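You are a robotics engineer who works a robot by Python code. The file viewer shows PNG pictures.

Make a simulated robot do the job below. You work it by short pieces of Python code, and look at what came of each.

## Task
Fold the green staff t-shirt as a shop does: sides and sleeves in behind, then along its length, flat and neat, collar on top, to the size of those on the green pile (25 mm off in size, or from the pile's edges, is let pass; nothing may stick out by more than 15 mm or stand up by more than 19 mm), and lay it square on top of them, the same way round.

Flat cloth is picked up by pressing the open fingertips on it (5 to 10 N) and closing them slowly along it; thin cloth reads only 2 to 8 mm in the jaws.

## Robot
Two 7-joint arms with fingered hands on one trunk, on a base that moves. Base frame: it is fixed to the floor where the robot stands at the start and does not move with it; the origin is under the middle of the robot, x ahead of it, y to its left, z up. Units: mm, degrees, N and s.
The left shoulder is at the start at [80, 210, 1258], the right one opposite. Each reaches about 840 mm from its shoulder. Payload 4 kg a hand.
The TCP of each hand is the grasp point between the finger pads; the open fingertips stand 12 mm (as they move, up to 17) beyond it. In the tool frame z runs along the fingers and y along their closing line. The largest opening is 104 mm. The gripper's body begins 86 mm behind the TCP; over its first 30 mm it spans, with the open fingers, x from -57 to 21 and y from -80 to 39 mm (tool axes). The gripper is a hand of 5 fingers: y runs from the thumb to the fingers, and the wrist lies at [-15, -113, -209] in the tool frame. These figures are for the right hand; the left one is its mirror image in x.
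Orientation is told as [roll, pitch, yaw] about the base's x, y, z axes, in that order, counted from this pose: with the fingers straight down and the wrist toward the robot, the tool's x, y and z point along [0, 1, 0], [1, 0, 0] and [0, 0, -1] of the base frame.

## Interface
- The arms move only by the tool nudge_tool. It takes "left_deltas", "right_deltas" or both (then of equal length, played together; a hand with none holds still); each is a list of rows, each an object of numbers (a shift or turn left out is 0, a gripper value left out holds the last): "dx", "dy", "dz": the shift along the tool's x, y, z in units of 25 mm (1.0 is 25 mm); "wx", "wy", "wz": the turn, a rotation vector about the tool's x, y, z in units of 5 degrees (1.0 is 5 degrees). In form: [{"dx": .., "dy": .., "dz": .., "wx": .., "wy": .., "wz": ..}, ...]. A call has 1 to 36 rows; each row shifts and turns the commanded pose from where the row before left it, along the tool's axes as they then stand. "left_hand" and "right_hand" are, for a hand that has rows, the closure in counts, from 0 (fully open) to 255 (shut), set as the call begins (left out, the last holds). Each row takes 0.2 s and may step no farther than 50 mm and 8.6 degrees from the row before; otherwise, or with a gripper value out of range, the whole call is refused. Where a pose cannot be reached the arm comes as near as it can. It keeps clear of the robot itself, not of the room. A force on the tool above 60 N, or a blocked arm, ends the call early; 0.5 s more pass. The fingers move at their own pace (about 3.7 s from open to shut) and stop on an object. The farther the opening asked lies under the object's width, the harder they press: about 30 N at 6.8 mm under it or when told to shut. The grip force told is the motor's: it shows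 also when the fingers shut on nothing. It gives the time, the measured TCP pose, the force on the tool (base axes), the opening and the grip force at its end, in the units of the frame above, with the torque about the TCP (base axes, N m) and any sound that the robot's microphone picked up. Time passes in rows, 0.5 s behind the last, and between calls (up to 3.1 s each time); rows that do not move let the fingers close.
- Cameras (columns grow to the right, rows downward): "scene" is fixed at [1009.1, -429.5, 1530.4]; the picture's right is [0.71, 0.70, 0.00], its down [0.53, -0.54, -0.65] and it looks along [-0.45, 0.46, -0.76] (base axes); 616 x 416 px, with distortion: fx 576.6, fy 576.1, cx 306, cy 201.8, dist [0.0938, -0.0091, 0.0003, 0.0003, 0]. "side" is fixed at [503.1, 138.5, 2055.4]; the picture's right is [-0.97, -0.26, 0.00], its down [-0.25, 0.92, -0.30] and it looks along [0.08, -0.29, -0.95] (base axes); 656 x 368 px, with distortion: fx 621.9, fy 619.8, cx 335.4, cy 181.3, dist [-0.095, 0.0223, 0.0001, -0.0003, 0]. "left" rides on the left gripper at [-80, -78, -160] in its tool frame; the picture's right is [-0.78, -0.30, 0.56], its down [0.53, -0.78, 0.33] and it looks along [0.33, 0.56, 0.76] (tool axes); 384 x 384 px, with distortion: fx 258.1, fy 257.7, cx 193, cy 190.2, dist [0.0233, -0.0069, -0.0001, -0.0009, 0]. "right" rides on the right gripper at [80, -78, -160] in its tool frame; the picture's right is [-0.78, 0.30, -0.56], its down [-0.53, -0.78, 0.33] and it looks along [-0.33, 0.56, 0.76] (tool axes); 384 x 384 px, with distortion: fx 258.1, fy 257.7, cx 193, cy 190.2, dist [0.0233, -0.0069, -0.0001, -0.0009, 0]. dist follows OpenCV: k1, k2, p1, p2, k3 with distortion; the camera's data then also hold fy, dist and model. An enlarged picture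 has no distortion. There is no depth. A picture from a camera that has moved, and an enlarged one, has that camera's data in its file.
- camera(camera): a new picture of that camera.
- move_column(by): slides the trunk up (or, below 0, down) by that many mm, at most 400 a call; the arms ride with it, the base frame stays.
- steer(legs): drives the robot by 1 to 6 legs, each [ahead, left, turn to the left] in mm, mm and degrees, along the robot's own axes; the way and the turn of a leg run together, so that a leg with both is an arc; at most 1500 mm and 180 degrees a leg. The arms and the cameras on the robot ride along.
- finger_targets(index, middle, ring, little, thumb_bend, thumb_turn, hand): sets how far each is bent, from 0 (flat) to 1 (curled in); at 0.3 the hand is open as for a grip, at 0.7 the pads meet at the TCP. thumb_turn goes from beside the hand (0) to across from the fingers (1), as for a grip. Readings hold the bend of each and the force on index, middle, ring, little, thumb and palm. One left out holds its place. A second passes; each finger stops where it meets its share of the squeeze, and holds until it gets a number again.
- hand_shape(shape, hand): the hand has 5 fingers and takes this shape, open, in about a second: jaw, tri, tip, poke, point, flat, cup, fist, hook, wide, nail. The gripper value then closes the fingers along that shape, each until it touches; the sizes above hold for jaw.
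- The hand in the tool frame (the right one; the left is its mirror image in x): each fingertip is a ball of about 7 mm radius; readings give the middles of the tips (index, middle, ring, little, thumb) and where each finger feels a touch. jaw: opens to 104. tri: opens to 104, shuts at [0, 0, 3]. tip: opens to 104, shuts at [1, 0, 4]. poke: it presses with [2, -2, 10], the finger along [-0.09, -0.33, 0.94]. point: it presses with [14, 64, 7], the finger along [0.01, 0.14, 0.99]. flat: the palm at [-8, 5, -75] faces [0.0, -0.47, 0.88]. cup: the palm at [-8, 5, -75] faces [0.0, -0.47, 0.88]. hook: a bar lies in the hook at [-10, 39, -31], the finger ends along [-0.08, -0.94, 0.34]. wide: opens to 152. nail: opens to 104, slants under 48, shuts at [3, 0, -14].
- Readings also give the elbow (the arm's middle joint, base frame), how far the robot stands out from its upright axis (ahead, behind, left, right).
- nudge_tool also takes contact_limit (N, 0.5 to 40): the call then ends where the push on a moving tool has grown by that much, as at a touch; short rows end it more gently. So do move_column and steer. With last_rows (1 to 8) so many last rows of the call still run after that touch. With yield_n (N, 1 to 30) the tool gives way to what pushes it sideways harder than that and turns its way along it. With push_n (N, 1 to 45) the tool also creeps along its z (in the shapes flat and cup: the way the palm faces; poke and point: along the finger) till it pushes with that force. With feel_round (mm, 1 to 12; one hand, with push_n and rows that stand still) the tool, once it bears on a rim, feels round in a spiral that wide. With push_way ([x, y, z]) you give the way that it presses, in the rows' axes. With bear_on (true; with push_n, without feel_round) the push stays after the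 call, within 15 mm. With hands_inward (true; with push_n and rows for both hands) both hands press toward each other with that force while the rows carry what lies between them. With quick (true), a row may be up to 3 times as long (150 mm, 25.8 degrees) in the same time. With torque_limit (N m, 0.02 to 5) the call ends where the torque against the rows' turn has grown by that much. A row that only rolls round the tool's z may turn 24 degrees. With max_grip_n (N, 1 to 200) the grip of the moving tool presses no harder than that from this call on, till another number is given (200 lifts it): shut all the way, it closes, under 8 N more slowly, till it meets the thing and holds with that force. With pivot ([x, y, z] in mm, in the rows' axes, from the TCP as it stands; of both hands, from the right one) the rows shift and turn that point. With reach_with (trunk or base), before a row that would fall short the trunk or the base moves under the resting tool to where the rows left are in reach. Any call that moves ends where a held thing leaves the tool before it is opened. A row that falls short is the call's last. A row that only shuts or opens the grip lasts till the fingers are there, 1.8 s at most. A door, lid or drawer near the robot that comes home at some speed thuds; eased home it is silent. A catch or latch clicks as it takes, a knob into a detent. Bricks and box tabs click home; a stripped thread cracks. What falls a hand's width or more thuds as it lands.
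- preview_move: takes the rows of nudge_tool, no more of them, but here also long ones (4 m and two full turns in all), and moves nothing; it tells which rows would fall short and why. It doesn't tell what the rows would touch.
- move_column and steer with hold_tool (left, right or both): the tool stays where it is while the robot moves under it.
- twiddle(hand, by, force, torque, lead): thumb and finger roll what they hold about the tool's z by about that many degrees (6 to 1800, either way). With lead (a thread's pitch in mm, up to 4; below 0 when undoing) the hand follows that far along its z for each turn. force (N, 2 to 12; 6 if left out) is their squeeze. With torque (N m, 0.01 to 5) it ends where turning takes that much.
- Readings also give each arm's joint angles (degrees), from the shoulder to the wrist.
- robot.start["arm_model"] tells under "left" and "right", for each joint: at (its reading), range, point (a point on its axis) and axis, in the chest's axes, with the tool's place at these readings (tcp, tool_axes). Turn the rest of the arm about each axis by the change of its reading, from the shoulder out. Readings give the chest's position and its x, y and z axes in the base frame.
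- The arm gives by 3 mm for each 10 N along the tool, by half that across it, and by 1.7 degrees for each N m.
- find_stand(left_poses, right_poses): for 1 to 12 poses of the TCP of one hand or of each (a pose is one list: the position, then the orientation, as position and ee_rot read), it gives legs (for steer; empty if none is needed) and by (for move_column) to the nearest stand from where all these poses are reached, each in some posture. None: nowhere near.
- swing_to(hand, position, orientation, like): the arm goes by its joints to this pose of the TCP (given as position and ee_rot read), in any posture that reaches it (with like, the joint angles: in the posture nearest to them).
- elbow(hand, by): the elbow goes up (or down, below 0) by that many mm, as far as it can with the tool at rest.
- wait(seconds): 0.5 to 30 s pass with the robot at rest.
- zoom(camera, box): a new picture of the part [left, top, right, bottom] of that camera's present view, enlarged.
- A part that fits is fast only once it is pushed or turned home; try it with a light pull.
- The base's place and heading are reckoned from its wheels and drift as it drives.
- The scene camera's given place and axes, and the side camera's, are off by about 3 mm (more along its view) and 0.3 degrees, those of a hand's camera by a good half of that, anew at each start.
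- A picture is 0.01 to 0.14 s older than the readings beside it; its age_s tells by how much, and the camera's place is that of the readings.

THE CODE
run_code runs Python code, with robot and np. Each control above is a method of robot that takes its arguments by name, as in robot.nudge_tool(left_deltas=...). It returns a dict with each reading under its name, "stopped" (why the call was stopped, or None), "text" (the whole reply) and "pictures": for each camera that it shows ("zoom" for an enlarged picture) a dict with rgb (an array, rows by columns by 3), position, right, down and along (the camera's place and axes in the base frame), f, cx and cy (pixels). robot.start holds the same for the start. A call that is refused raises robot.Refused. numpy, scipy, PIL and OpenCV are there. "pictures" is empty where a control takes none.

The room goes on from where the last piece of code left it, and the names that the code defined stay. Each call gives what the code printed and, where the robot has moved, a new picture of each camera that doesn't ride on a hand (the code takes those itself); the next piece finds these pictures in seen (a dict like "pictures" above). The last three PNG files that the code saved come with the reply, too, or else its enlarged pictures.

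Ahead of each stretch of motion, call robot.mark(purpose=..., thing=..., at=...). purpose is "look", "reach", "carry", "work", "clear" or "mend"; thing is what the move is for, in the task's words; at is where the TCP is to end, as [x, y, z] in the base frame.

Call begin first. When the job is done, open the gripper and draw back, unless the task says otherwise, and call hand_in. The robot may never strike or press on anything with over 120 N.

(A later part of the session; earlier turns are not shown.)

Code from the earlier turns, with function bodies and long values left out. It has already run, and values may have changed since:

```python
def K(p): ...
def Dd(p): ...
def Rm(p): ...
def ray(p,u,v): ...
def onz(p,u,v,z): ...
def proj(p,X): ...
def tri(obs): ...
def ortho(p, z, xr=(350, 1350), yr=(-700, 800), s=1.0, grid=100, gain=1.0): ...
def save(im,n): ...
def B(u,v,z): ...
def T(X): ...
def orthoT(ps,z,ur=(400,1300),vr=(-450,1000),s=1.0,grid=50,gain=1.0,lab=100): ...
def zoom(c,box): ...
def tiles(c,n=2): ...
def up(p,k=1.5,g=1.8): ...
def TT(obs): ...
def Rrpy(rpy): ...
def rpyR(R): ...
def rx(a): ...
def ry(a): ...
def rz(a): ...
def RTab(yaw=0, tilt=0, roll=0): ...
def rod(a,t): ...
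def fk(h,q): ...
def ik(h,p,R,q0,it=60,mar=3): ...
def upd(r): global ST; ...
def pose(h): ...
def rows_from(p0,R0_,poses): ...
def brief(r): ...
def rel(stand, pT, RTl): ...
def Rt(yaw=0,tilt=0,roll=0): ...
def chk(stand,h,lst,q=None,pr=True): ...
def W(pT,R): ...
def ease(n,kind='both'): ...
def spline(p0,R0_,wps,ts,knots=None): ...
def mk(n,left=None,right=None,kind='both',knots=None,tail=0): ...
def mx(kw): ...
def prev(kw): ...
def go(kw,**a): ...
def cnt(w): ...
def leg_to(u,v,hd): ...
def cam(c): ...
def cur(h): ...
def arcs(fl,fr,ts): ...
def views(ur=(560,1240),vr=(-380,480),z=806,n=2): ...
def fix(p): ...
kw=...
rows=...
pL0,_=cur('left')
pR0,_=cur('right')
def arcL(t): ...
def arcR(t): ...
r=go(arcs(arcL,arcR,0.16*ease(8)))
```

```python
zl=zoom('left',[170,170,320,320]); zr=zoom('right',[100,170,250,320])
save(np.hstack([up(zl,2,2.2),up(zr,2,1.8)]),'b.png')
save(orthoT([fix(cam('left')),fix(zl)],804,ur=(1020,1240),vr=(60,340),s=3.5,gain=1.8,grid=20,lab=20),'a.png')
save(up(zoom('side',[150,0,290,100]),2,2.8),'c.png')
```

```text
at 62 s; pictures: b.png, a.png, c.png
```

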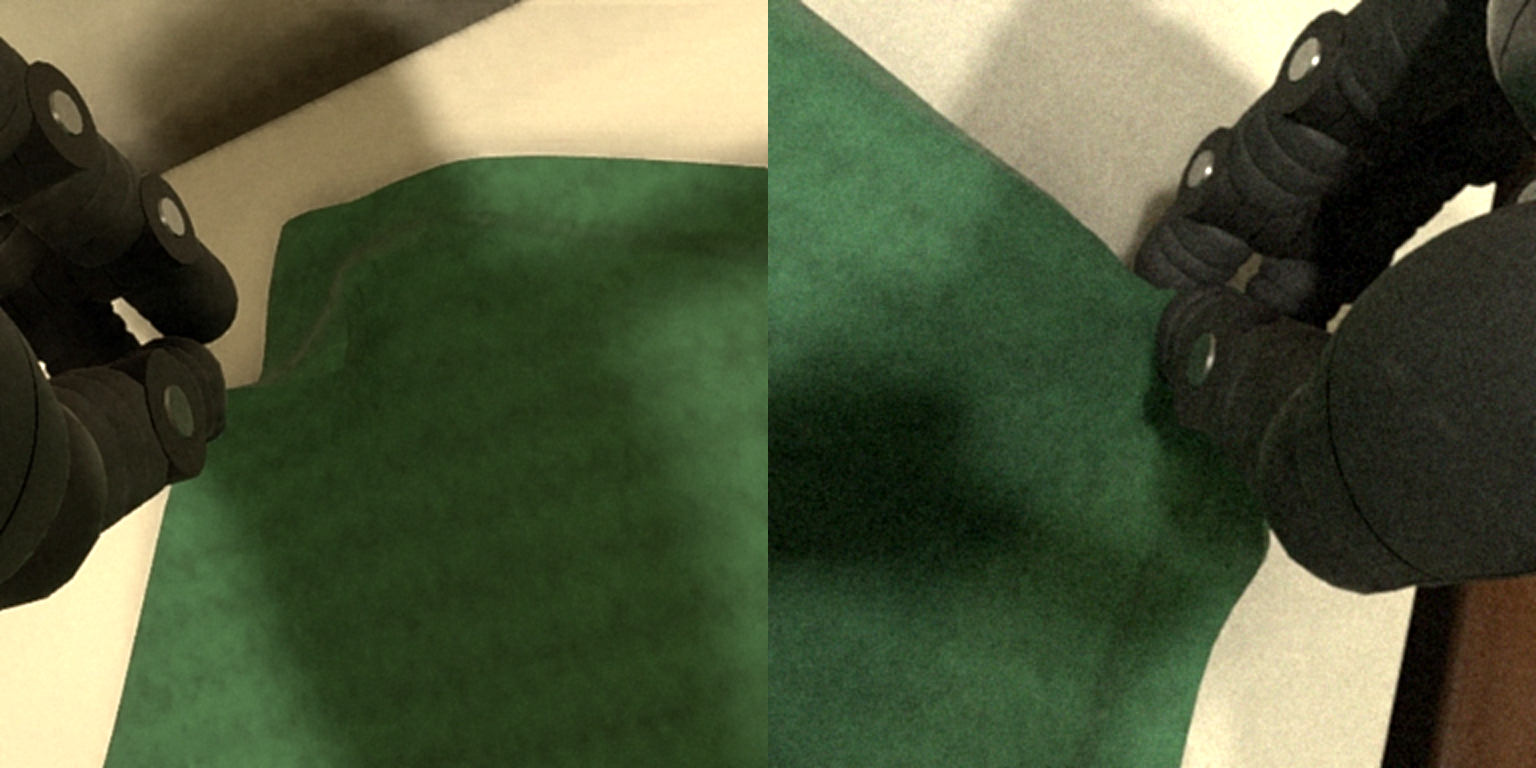

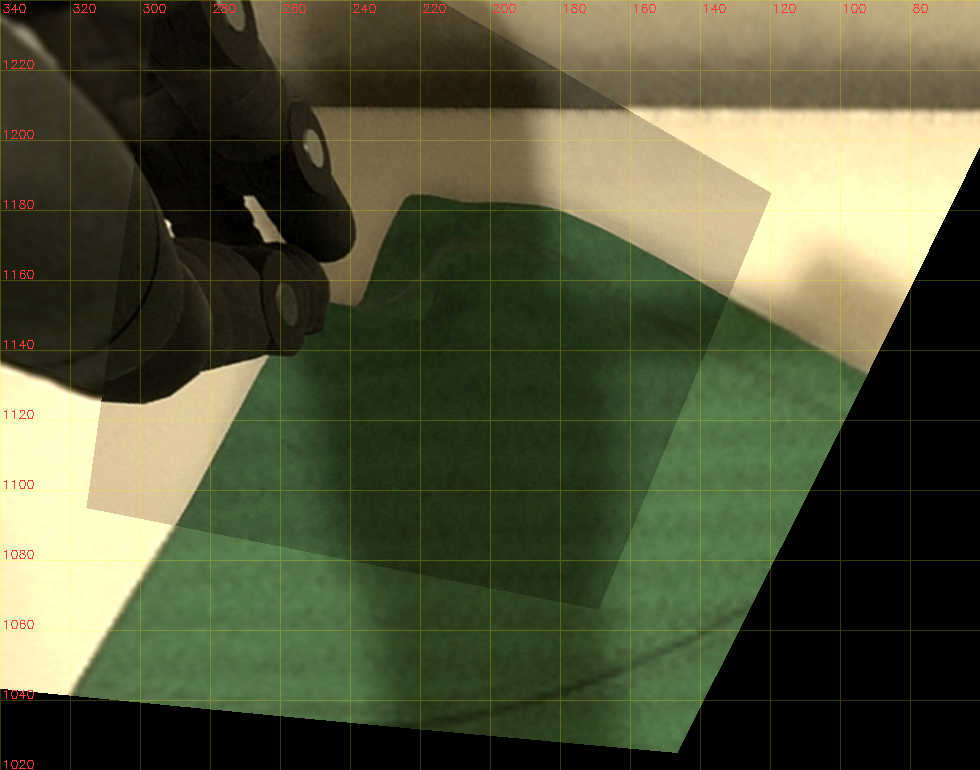

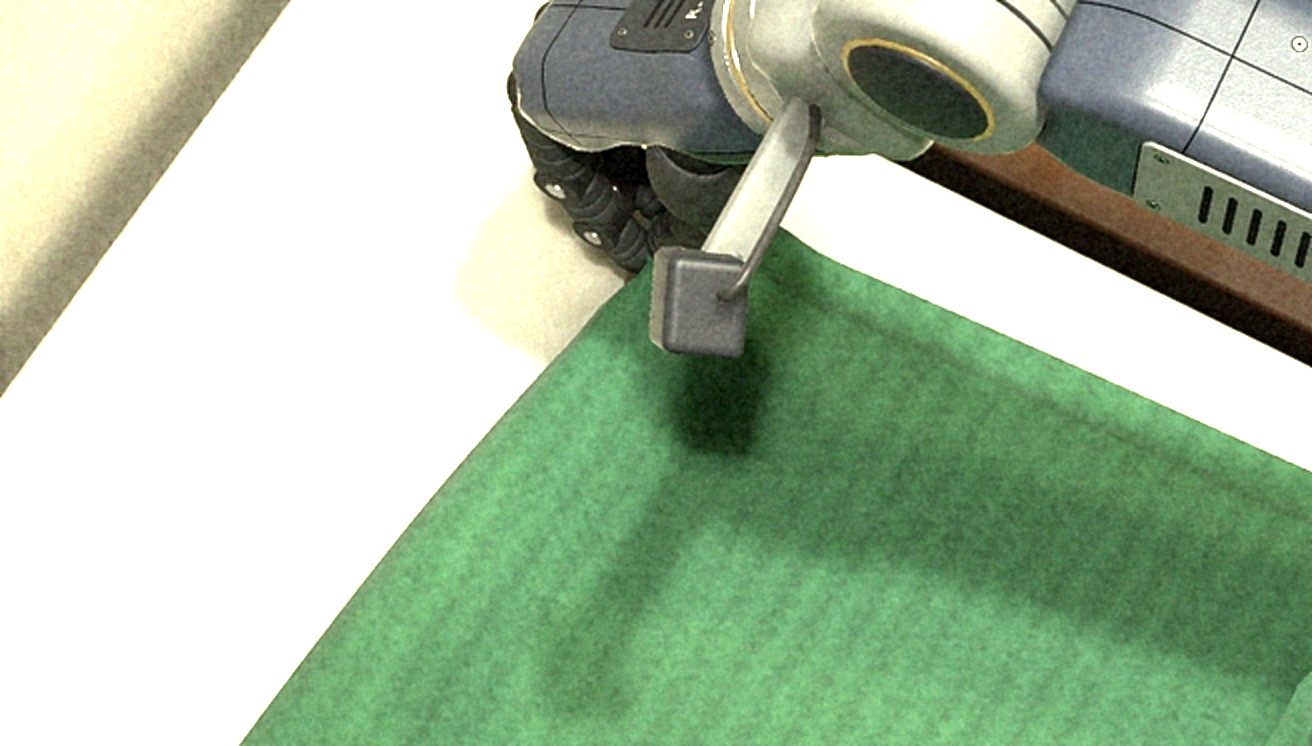

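```python
robot.mark(purpose='mend',thing='green t-shirt, far sleeve tip',at=W((1144,206,813),Rt())[0].tolist())
kw=mk(10,left=[W((1142,207,845),Rt(6)),W((1144,206,821),Rt(5))],tail=1); mx(kw)
r=go(kw,left_hand=cnt(42))
save(up(zoom('left',[100,120,300,320]),2,2.2),'a.png')
r=go(dict(left_deltas=[{'dz':0.12}]+[{} for _ in range(6)]),push_n=6)
print(r['left_fingertips'])
save(up(zoom('left',[100,120,300,320]),2,2.2),'b.png')
```

```text
left_deltas 11 max mm 9.5 max deg 0.7
stopped None t 64.2 base [422.4, -87.9, -13.6] chest [428.2, -90.4, 1202.9]
left T [1154.   204.6  820.5] rpyT [ 0.4 -0.1  4.9] F [ 1.2 -0.6  2.7] w 39.9 g 0.0 ff [0.0, 0.1, 0.0, 0.0, 0.0, 0.0] q [-9.5, 53.2, 22.6, 39.9, -18.4, -53.6, 0.2] elb [ 738.  178. 1008.]
right T [1044.7 -279.7  835.4] rpyT [-0.1 -3.  -0.1] F [-1.  -0.  -0.2] w 1.1 g 29.7 ff [0.1, 0.1, 0.0, 0.0, 0.0, 0.0] q [45.3, 39.4, -52.3, 76.7, 25.9, -61.7, 7.3] elb [ 630. -336.  963.]
stopped None t 65.9 base [422.4, -87.9, -13.6] chest [427.6, -90.4, 1202.9]
left T [1154.3  204.9  813.7] rpyT [ 0.4 -0.2  4.9] F [-0.3 -0.1  4.3] w 42.2 g 0.1 ff [0.0, 0.1, 0.0, 0.0, 0.0, 0.0] q [-9.3, 53.1, 22.5, 38.6, -18.4, -52.2, 0.4] elb [ 737.  179. 1008.]
right T [1044.4 -279.8  835.6] rpyT [-0.1 -3.  -0.1] F [-0.9 -0.  -0.1] w 1.1 g 30.0 ff [0.0, 0.1, 0.1, 0.0, 0.0, 0.0] q [45.3, 39.4, -52.3, 76.6, 25.9, -61.6, 7.3] elb [ 630. -336.  964.]
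[[-5.8, 28.1, 3.9], [10.9, 27.6, 3.8], [28.4, 28.4, 0.1], [43.5, 29.0, -11.7], [0.2, -28.9, 3.7]]
at 66 s; pictures: scene, side, a.png, b.png
```

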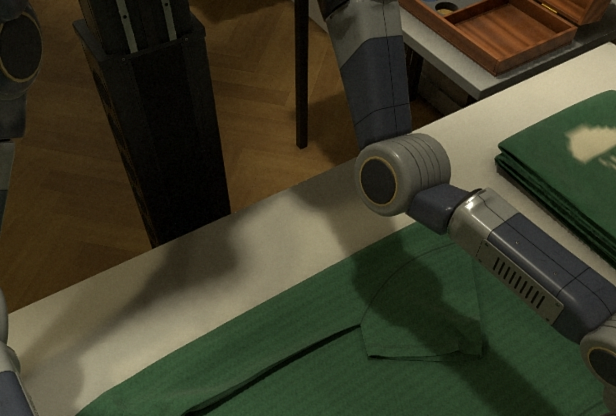

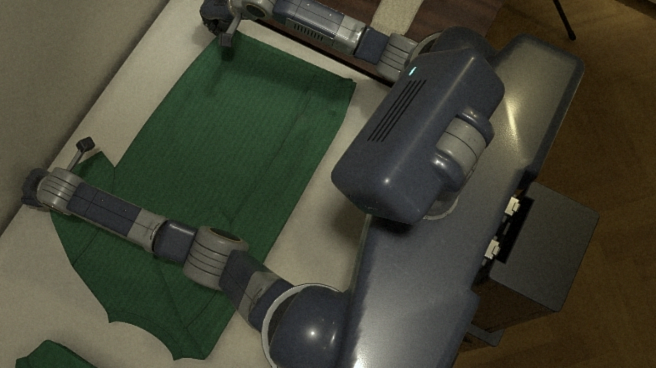

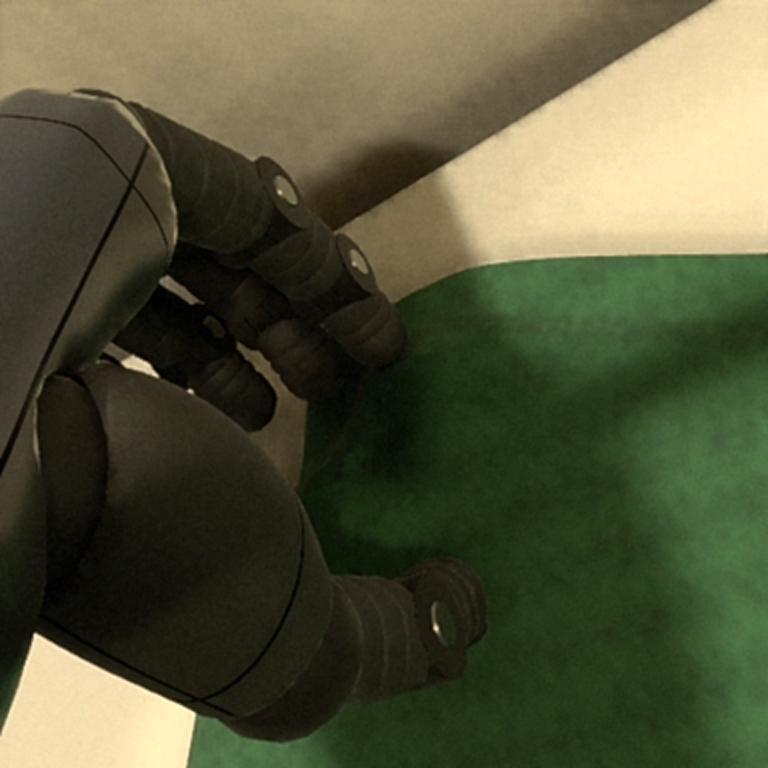

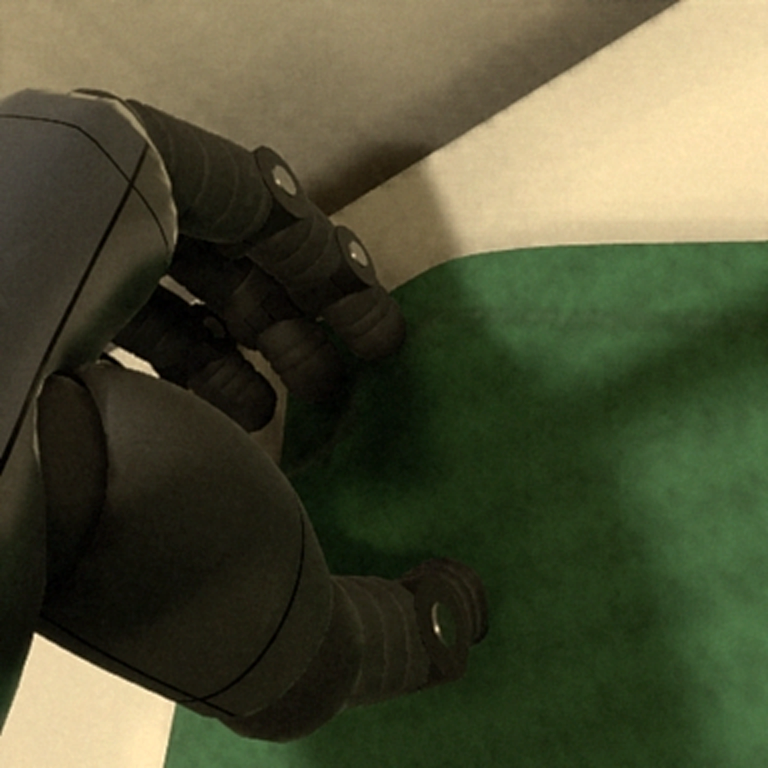

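```python
r=go(dict(left_deltas=[{'dy':-1.6/25} for _ in range(8)]+[{} for _ in range(4)]),left_hand=255,push_n=6.5)
print(r['left_fingertips'])
save(up(zoom('left',[120,140,300,320]),2,2.4),'b.png')
```

```text
stopped None t 68.4 base [422.4, -87.9, -13.6] chest [427.2, -90.6, 1202.9]
left T [1141.9  203.7  813.4] rpyT [ 0.4 -0.2  4.9] F [ 1.  -1.2  6.5] w 0.0 g 29.7 ff [0.0, 0.0, 0.1, 0.1, 0.1, 0.0] q [-10.5, 50.1, 22.7, 43.9, -17.5, -54.2, -0.2] elb [727. 176. 996.]
right T [1044.3 -280.   835.4] rpyT [-0.1 -3.  -0.1] F [-1.1 -0.3 -0.1] w 1.1 g 30.0 ff [0.0, 0.0, 0.0, 0.1, 0.1, 0.0] q [45.3, 39.5, -52.3, 76.6, 25.9, -61.6, 7.3] elb [ 630. -336.  964.]
[[-6.8, 2.7, 3.8], [12.7, 2.6, 5.1], [27.1, -0.2, -0.6], [42.9, 1.3, -12.8], [1.2, -6.5, 4.1]]
at 68 s; pictures: scene, side, b.png
```

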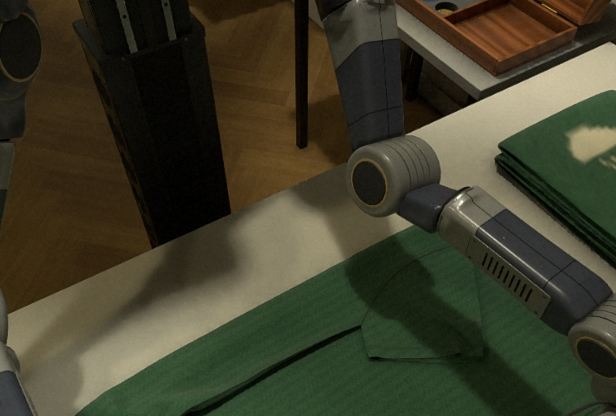

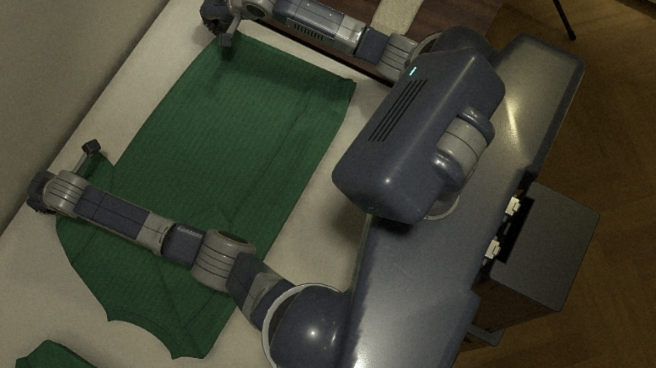

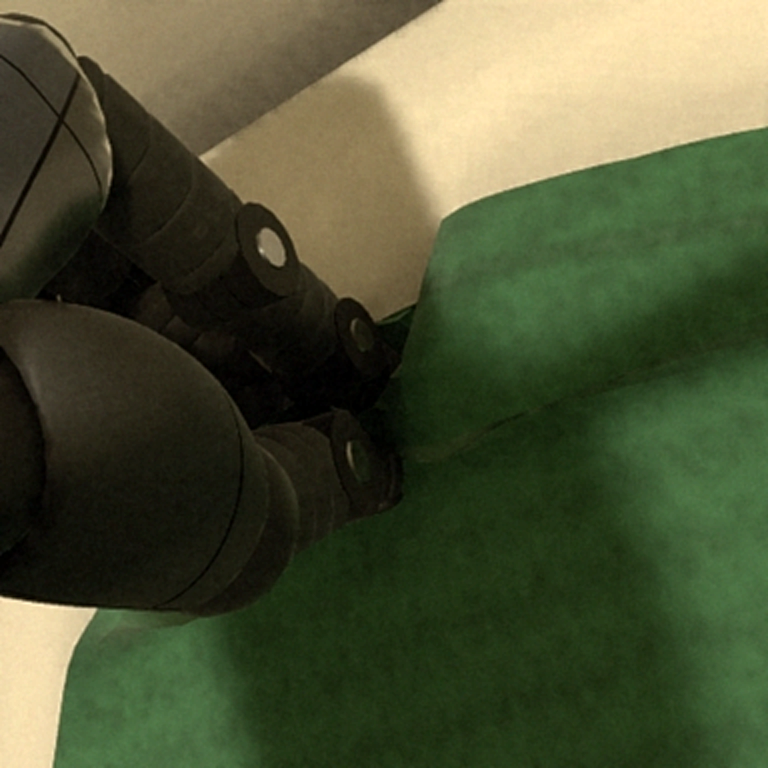

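```python
pL0,_=cur('left')
def arcL(t):
    th=np.pi*t; return (965+((pL0[0]-965)-5*t)*np.cos(th),pL0[1]-8*t,813+20*t+142*np.sin(th)),Rt(5-10*t,22*t)
robot.mark(purpose='work',thing='green t-shirt, far side and sleeve',at=W(*arcL(1))[0].tolist())
ts=0.5*ease(16)
kw={**arcs(arcL,None,ts),**arcs(None,arcR,np.maximum(ts,0.16))}; mx(kw)
r=go(kw)
save(np.hstack([up(cam('left'),2,1.8),up(cam('right'),2,1.5)]),'b.png')
save(up(cam('side'),2,2.2),'a.png')
```

```text
left_deltas 16 max mm 21.5 max deg 1.0
right_deltas 16 max mm 8.4 max deg 0.9
stopped None t 72.1 base [422.4, -87.9, -13.6] chest [427.0, -90.0, 1203.3]
left T [973.7 200.7 962. ] rpyT [ -0.1 -10.7  -0.3] F [-0.2 -1.1  0.3] w 0.0 g 29.5 ff [0.0, 0.0, 0.0, 0.1, 0.0, 0.1] q [-20.1, 26.5, 23.0, 109.7, -5.9, -86.3, -7.7] elb [621. 176. 927.]
right T [ 986.7 -282.   871.2] rpyT [ -0.1 -11.    0.1] F [-2.3  0.1  2.3] w 1.1 g 30.4 ff [0.0, 0.0, 0.0, 0.0, 0.0, 0.0] q [59.7, 26.2, -55.1, 97.4, 21.8, -63.4, 1.1] elb [ 561. -310.  929.]
at 73 s; pictures: scene, side, b.png, a.png
```

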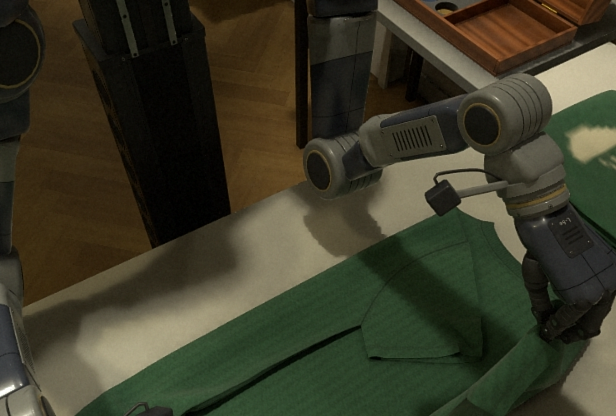

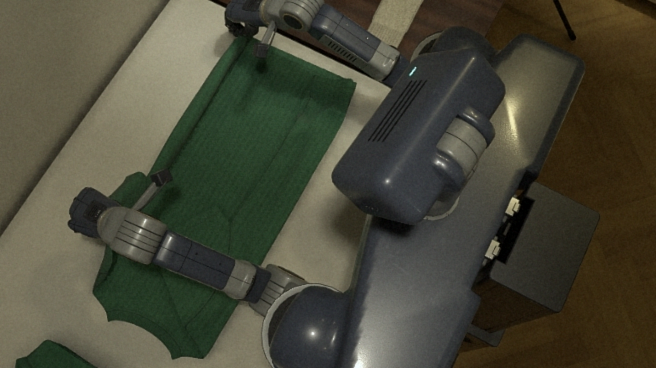

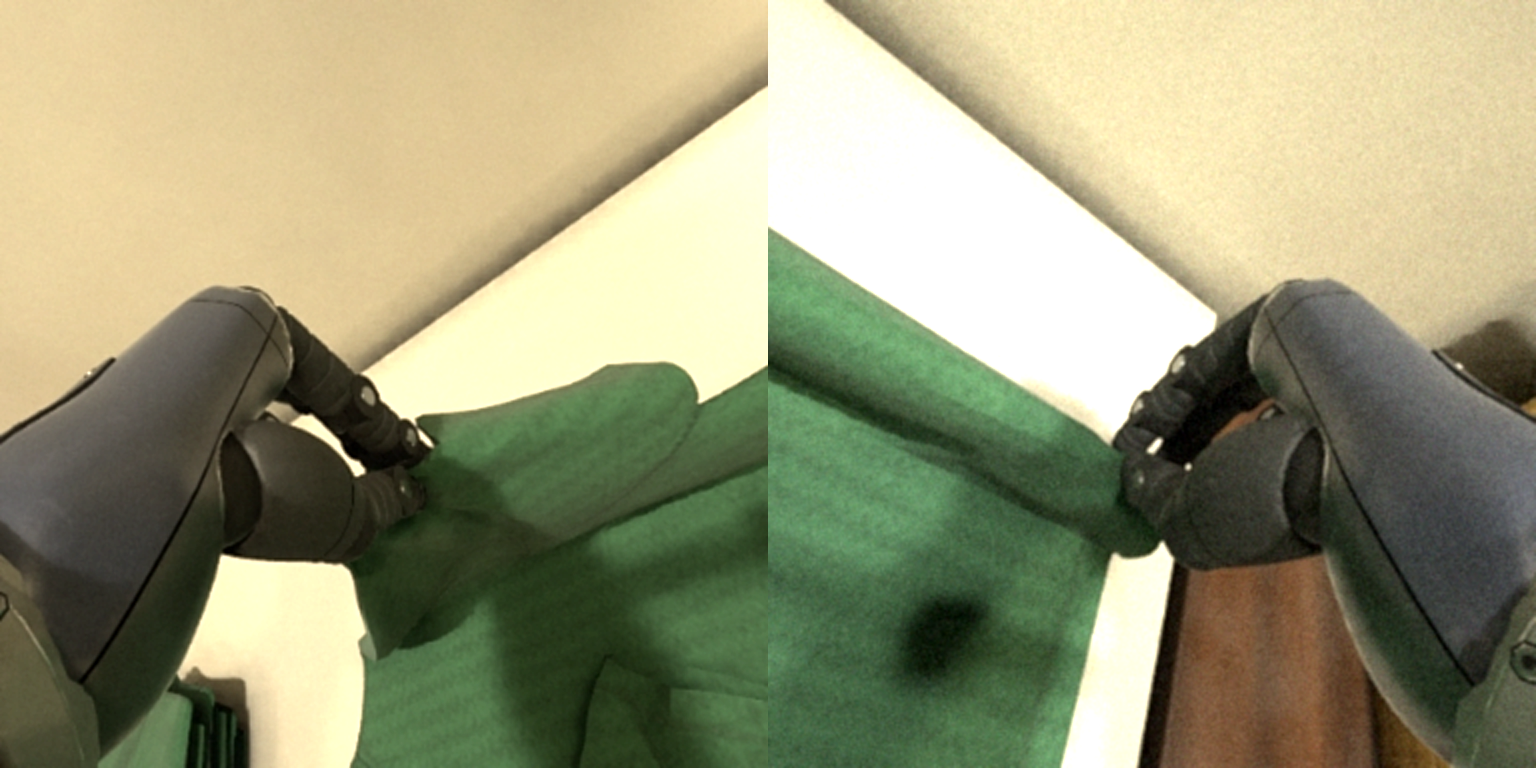

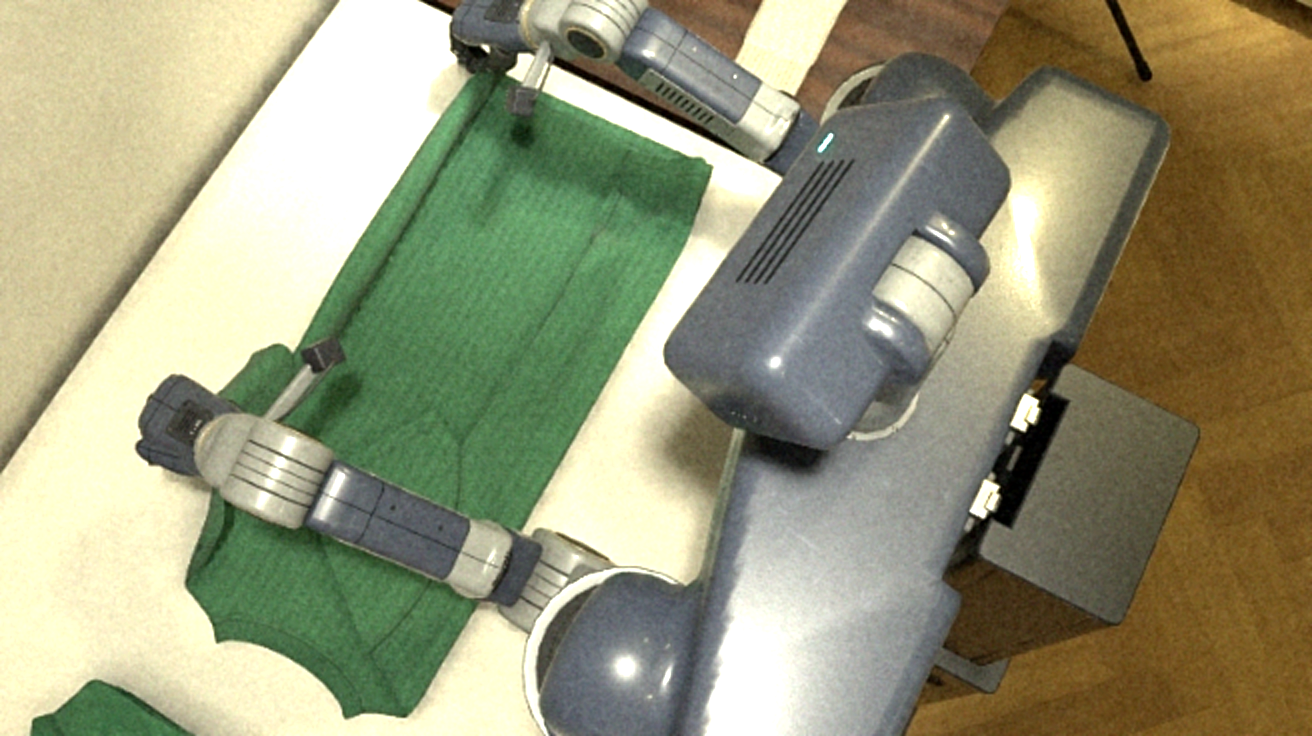

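```python
kw=arcs(arcL,arcR,0.5+0.5*ease(16)); prev(kw)
r=go(kw)
sd,sc=views(ur=(620,1080))
```

```text
left_deltas 16 max mm 20.1 max deg 1.0
right_deltas 16 max mm 8.2 max deg 0.9
every row is in reach
left fingertips at the last pose, as now bent (base frame): [[837.0, -11.0, 829.0], [846.0, 2.0, 830.0], [846.0, 25.0, 832.0], [847.0, 40.0, 845.0], [834.0, 0.0, 828.0]]
right fingertips at the last pose, as now bent (base frame): [[838.0, -487.0, 826.0], [832.0, -503.0, 826.0], [821.0, -518.0, 826.0], [814.0, -531.0, 839.0], [825.0, -490.0, 827.0]]
stopped None t 77.9 base [422.4, -87.9, -13.6] chest [425.6, -89.0, 1203.5]
left T [813.4 194.8 832.5] rpyT [ -0.1 -22.1  -4.7] F [-0.   0.9  1.3] w 0.0 g 29.9 ff [0.0, 0.1, 0.0, 0.0, 0.1, 0.0] q [-22.6, -35.1, 12.2, 123.5, -5.8, -30.6, 15.1] elb [338. 292. 969.]
right T [ 916.7 -282.2  826.4] rpyT [  0.5 -22.   -0. ] F [-2.5 -0.8  2.5] w 1.1 g 30.1 ff [0.0, 0.0, 0.0, 0.0, 0.1, 0.1] q [79.3, -9.4, -48.0, 105.7, 30.0, -51.4, -43.3] elb [ 487. -138.  910.]
at 78 s; pictures: scene, side, a.png, b.png, c.png
```

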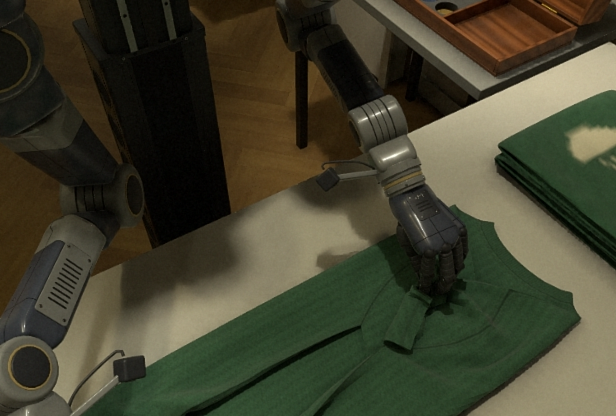

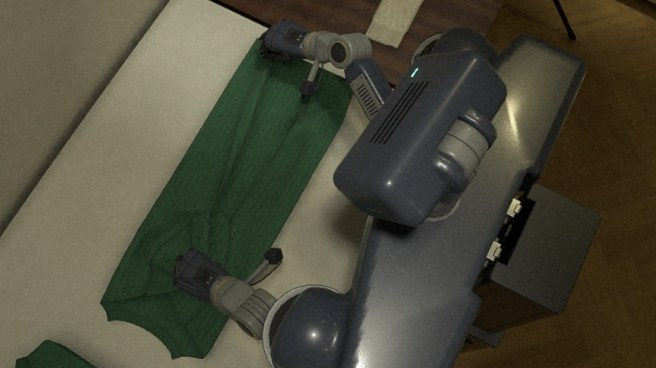

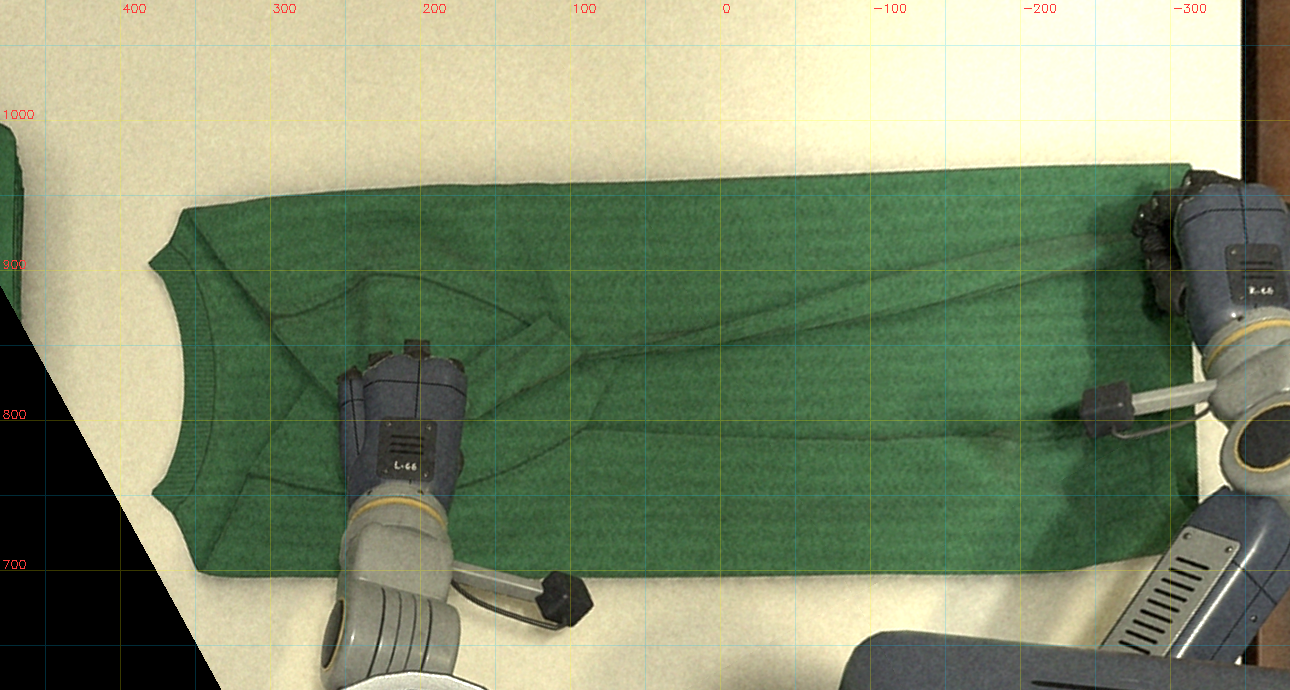

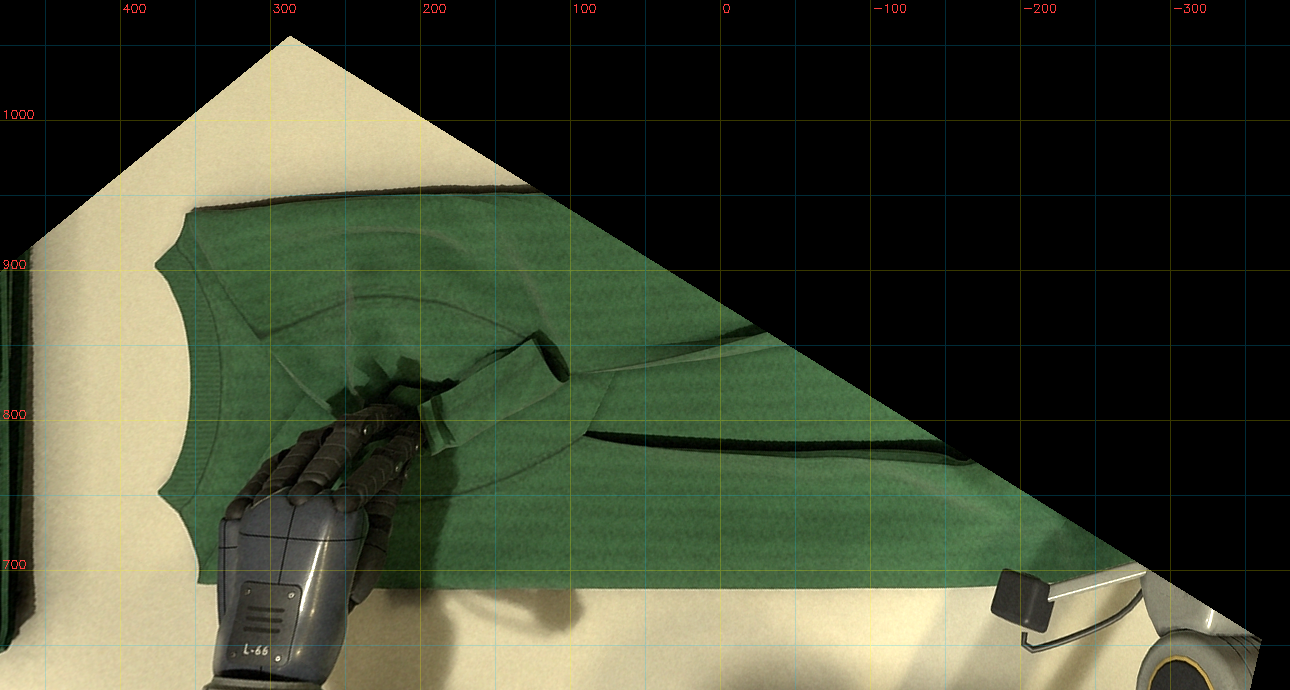

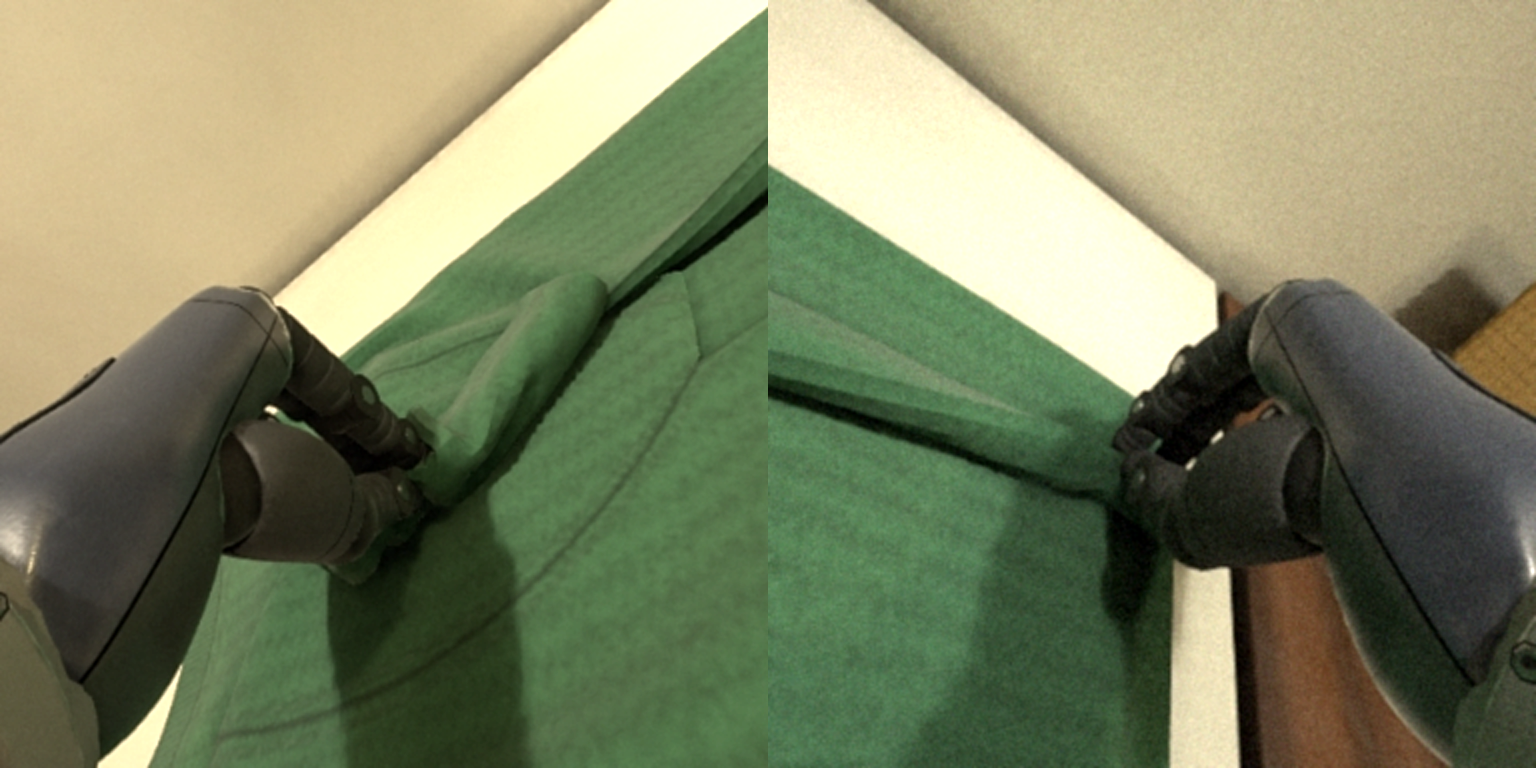

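```python
robot.mark(purpose='work',thing='green t-shirt, far side and sleeve',at=W((836,208,833),Rt())[0].tolist())
kn=np.array([0,.22,.5,.78,1])
kw=mk(22,left=[W((858,203,892),Rt(-3,18)),W((935,207,930),Rt(0,14)),W((868,208,886),Rt(-2,18)),W((836,208,833),Rt(-3,20))],
      right=[W((930,-280,847),Rt(0,19)),W((962,-280,860),Rt(0,16)),W((937,-280,846),Rt(0,19)),W((922,-280,826),Rt(0,21))],knots=kn)
mx(kw); r=go(kw)
sd,sc=views(ur=(620,1080))
```

```text
left_deltas 22 max mm 23.2 max deg 1.1
right_deltas 22 max mm 9.3 max deg 0.7
stopped None t 82.8 base [422.4, -87.9, -13.6] chest [425.8, -89.1, 1203.4]
left T [846.7 205.8 833.9] rpyT [  0.2 -20.1  -3. ] F [ 0.9 -0.7  1.9] w 0.0 g 30.3 ff [0.1, 0.0, 0.0, 0.0, 0.0, 0.0] q [-28.0, -26.5, 19.9, 120.7, -2.0, -39.0, 12.6] elb [377. 289. 943.]
right T [ 931.8 -282.4  825.8] rpyT [ -0.3 -20.8   0.2] F [0.2 0.7 2.5] w 1.1 g 30.1 ff [0.1, 0.0, 0.0, 0.0, 0.0, 0.0] q [81.8, -4.7, -55.5, 103.6, 26.0, -50.2, -35.7] elb [ 492. -163.  905.]
at 83 s; pictures: scene, side, a.png, b.png, c.png
```

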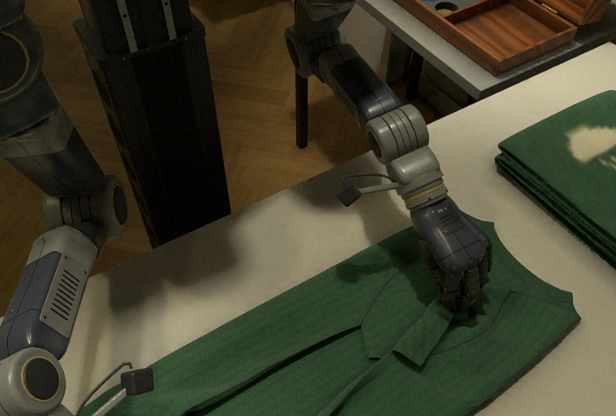

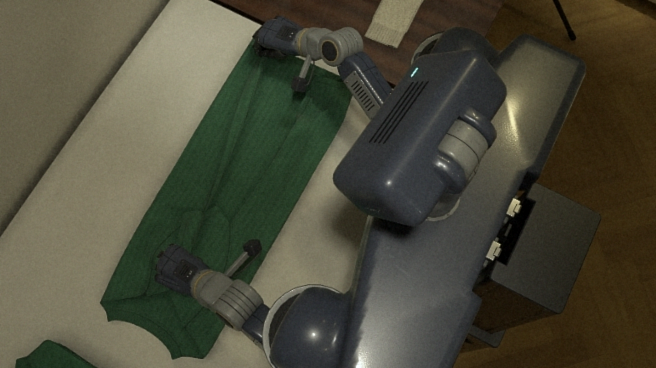

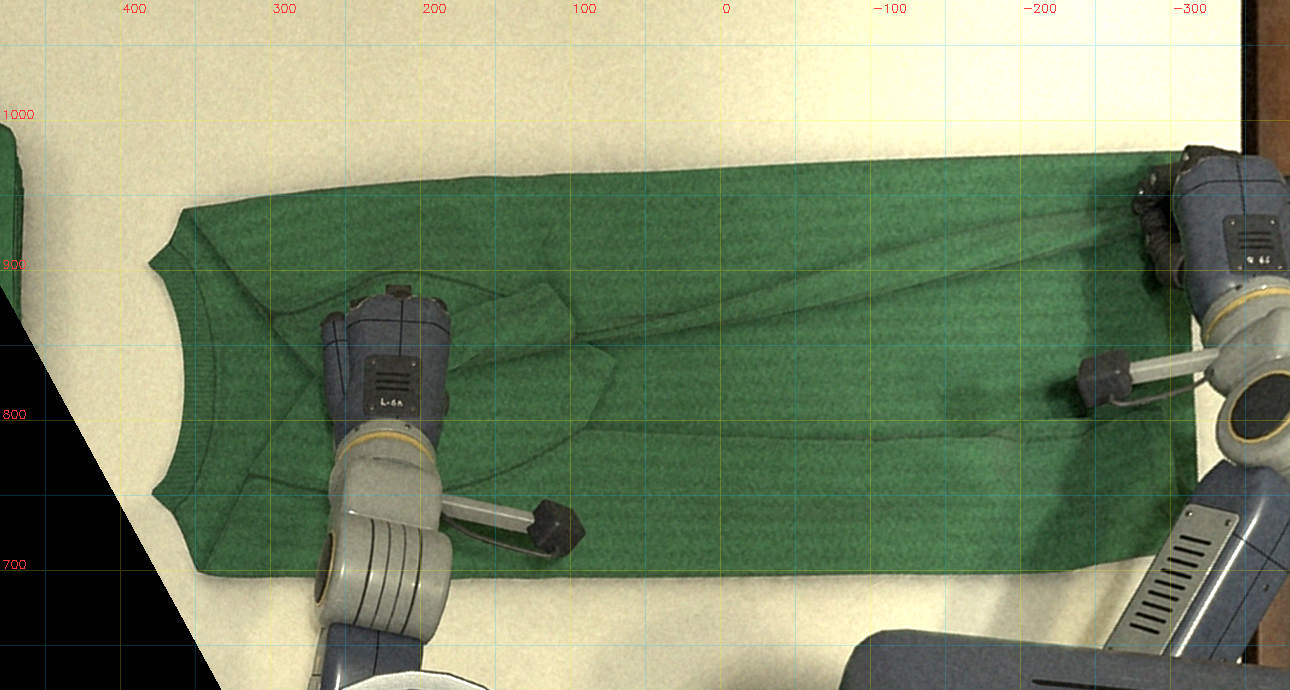

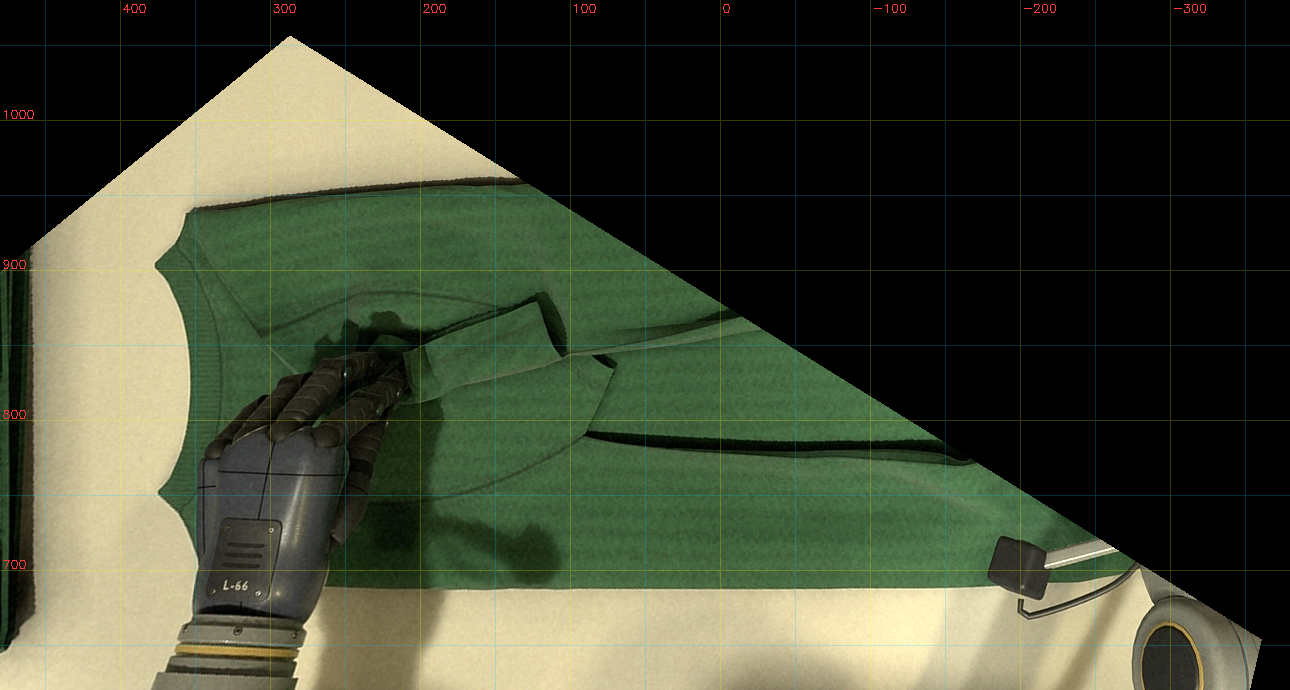

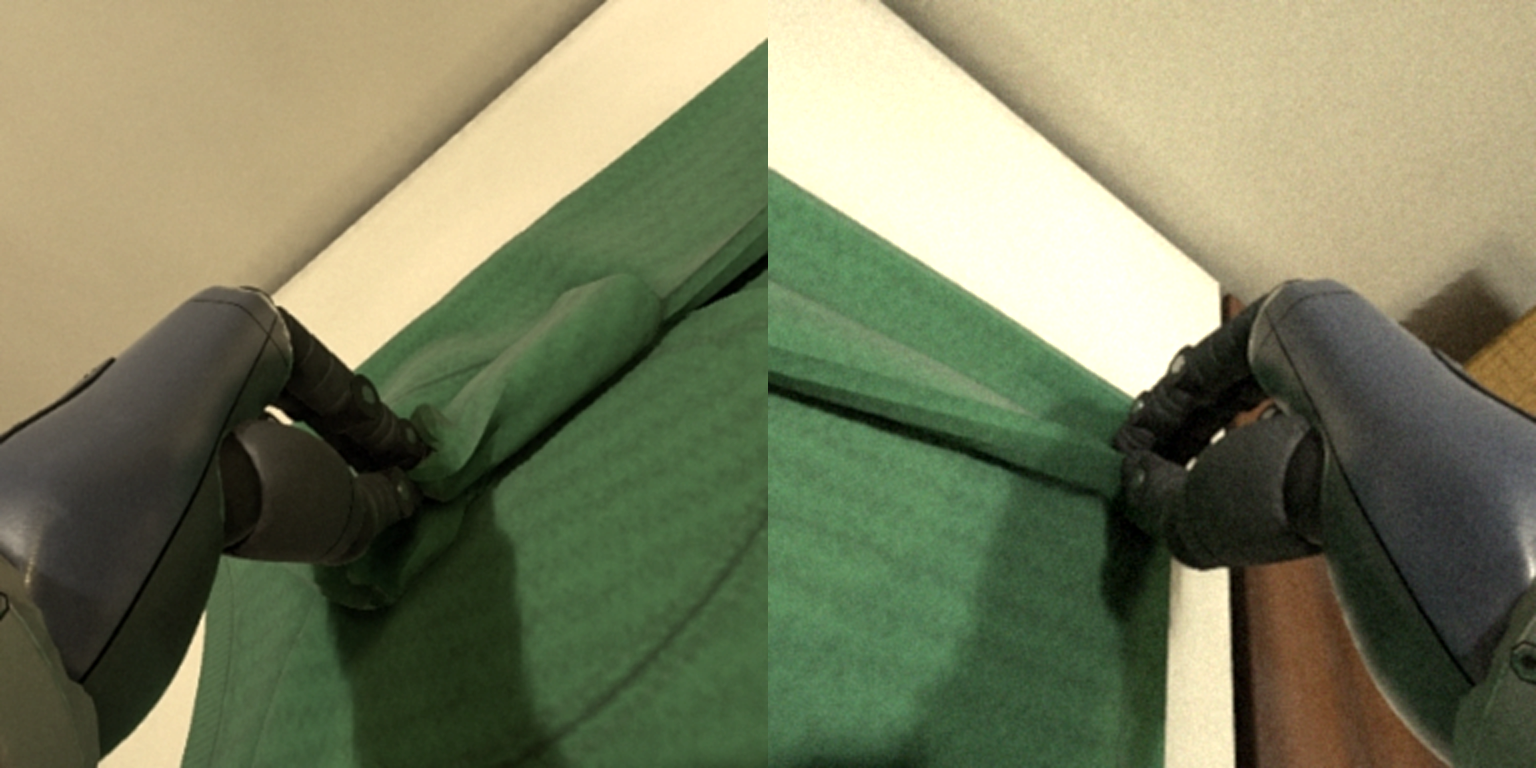

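```python
robot.mark(purpose='mend',thing='green t-shirt, far shoulder folded too far in',at=W((1035,203,940),Rt())[0].tolist())
kn=np.array([0,.25,.63,1])
kw=mk(16,left=[W((870,207,887),Rt(-2,17)),W((950,205,955),Rt(0,12)),W((1035,203,940),Rt(2,8))],
      right=[W((934,-280,845),Rt(0,19)),W((955,-279,858),Rt(0,16)),W((972,-278,860),Rt(0,14))],knots=kn)
mx(kw); r=go(kw)
sd,sc=views(ur=(620,1120))
```

```text
left_deltas 16 max mm 26.0 max deg 1.2
right_deltas 16 max mm 5.9 max deg 0.7
stopped None t 87.1 base [422.4, -87.9, -13.6] chest [427.3, -90.1, 1203.1]
left T [1045.   199.9  939.4] rpyT [ 0.1 -8.1  1.5] F [-0.2 -0.1 -0.7] w 0.0 g 30.6 ff [0.0, 0.0, 0.1, 0.0, 0.0, 0.1] q [-21.0, 36.9, 27.0, 90.7, -11.6, -78.3, -8.9] elb [665. 156. 953.]
right T [ 982.1 -280.8  859.8] rpyT [  0.1 -14.2  -0.1] F [-1.7 -0.   1.2] w 1.1 g 29.5 ff [0.0, 0.1, 0.0, 0.0, 0.0, 0.0] q [65.7, 22.0, -60.0, 98.5, 20.8, -57.5, -0.9] elb [ 540. -297.  921.]
at 87 s; pictures: scene, side, a.png, b.png, c.png
```

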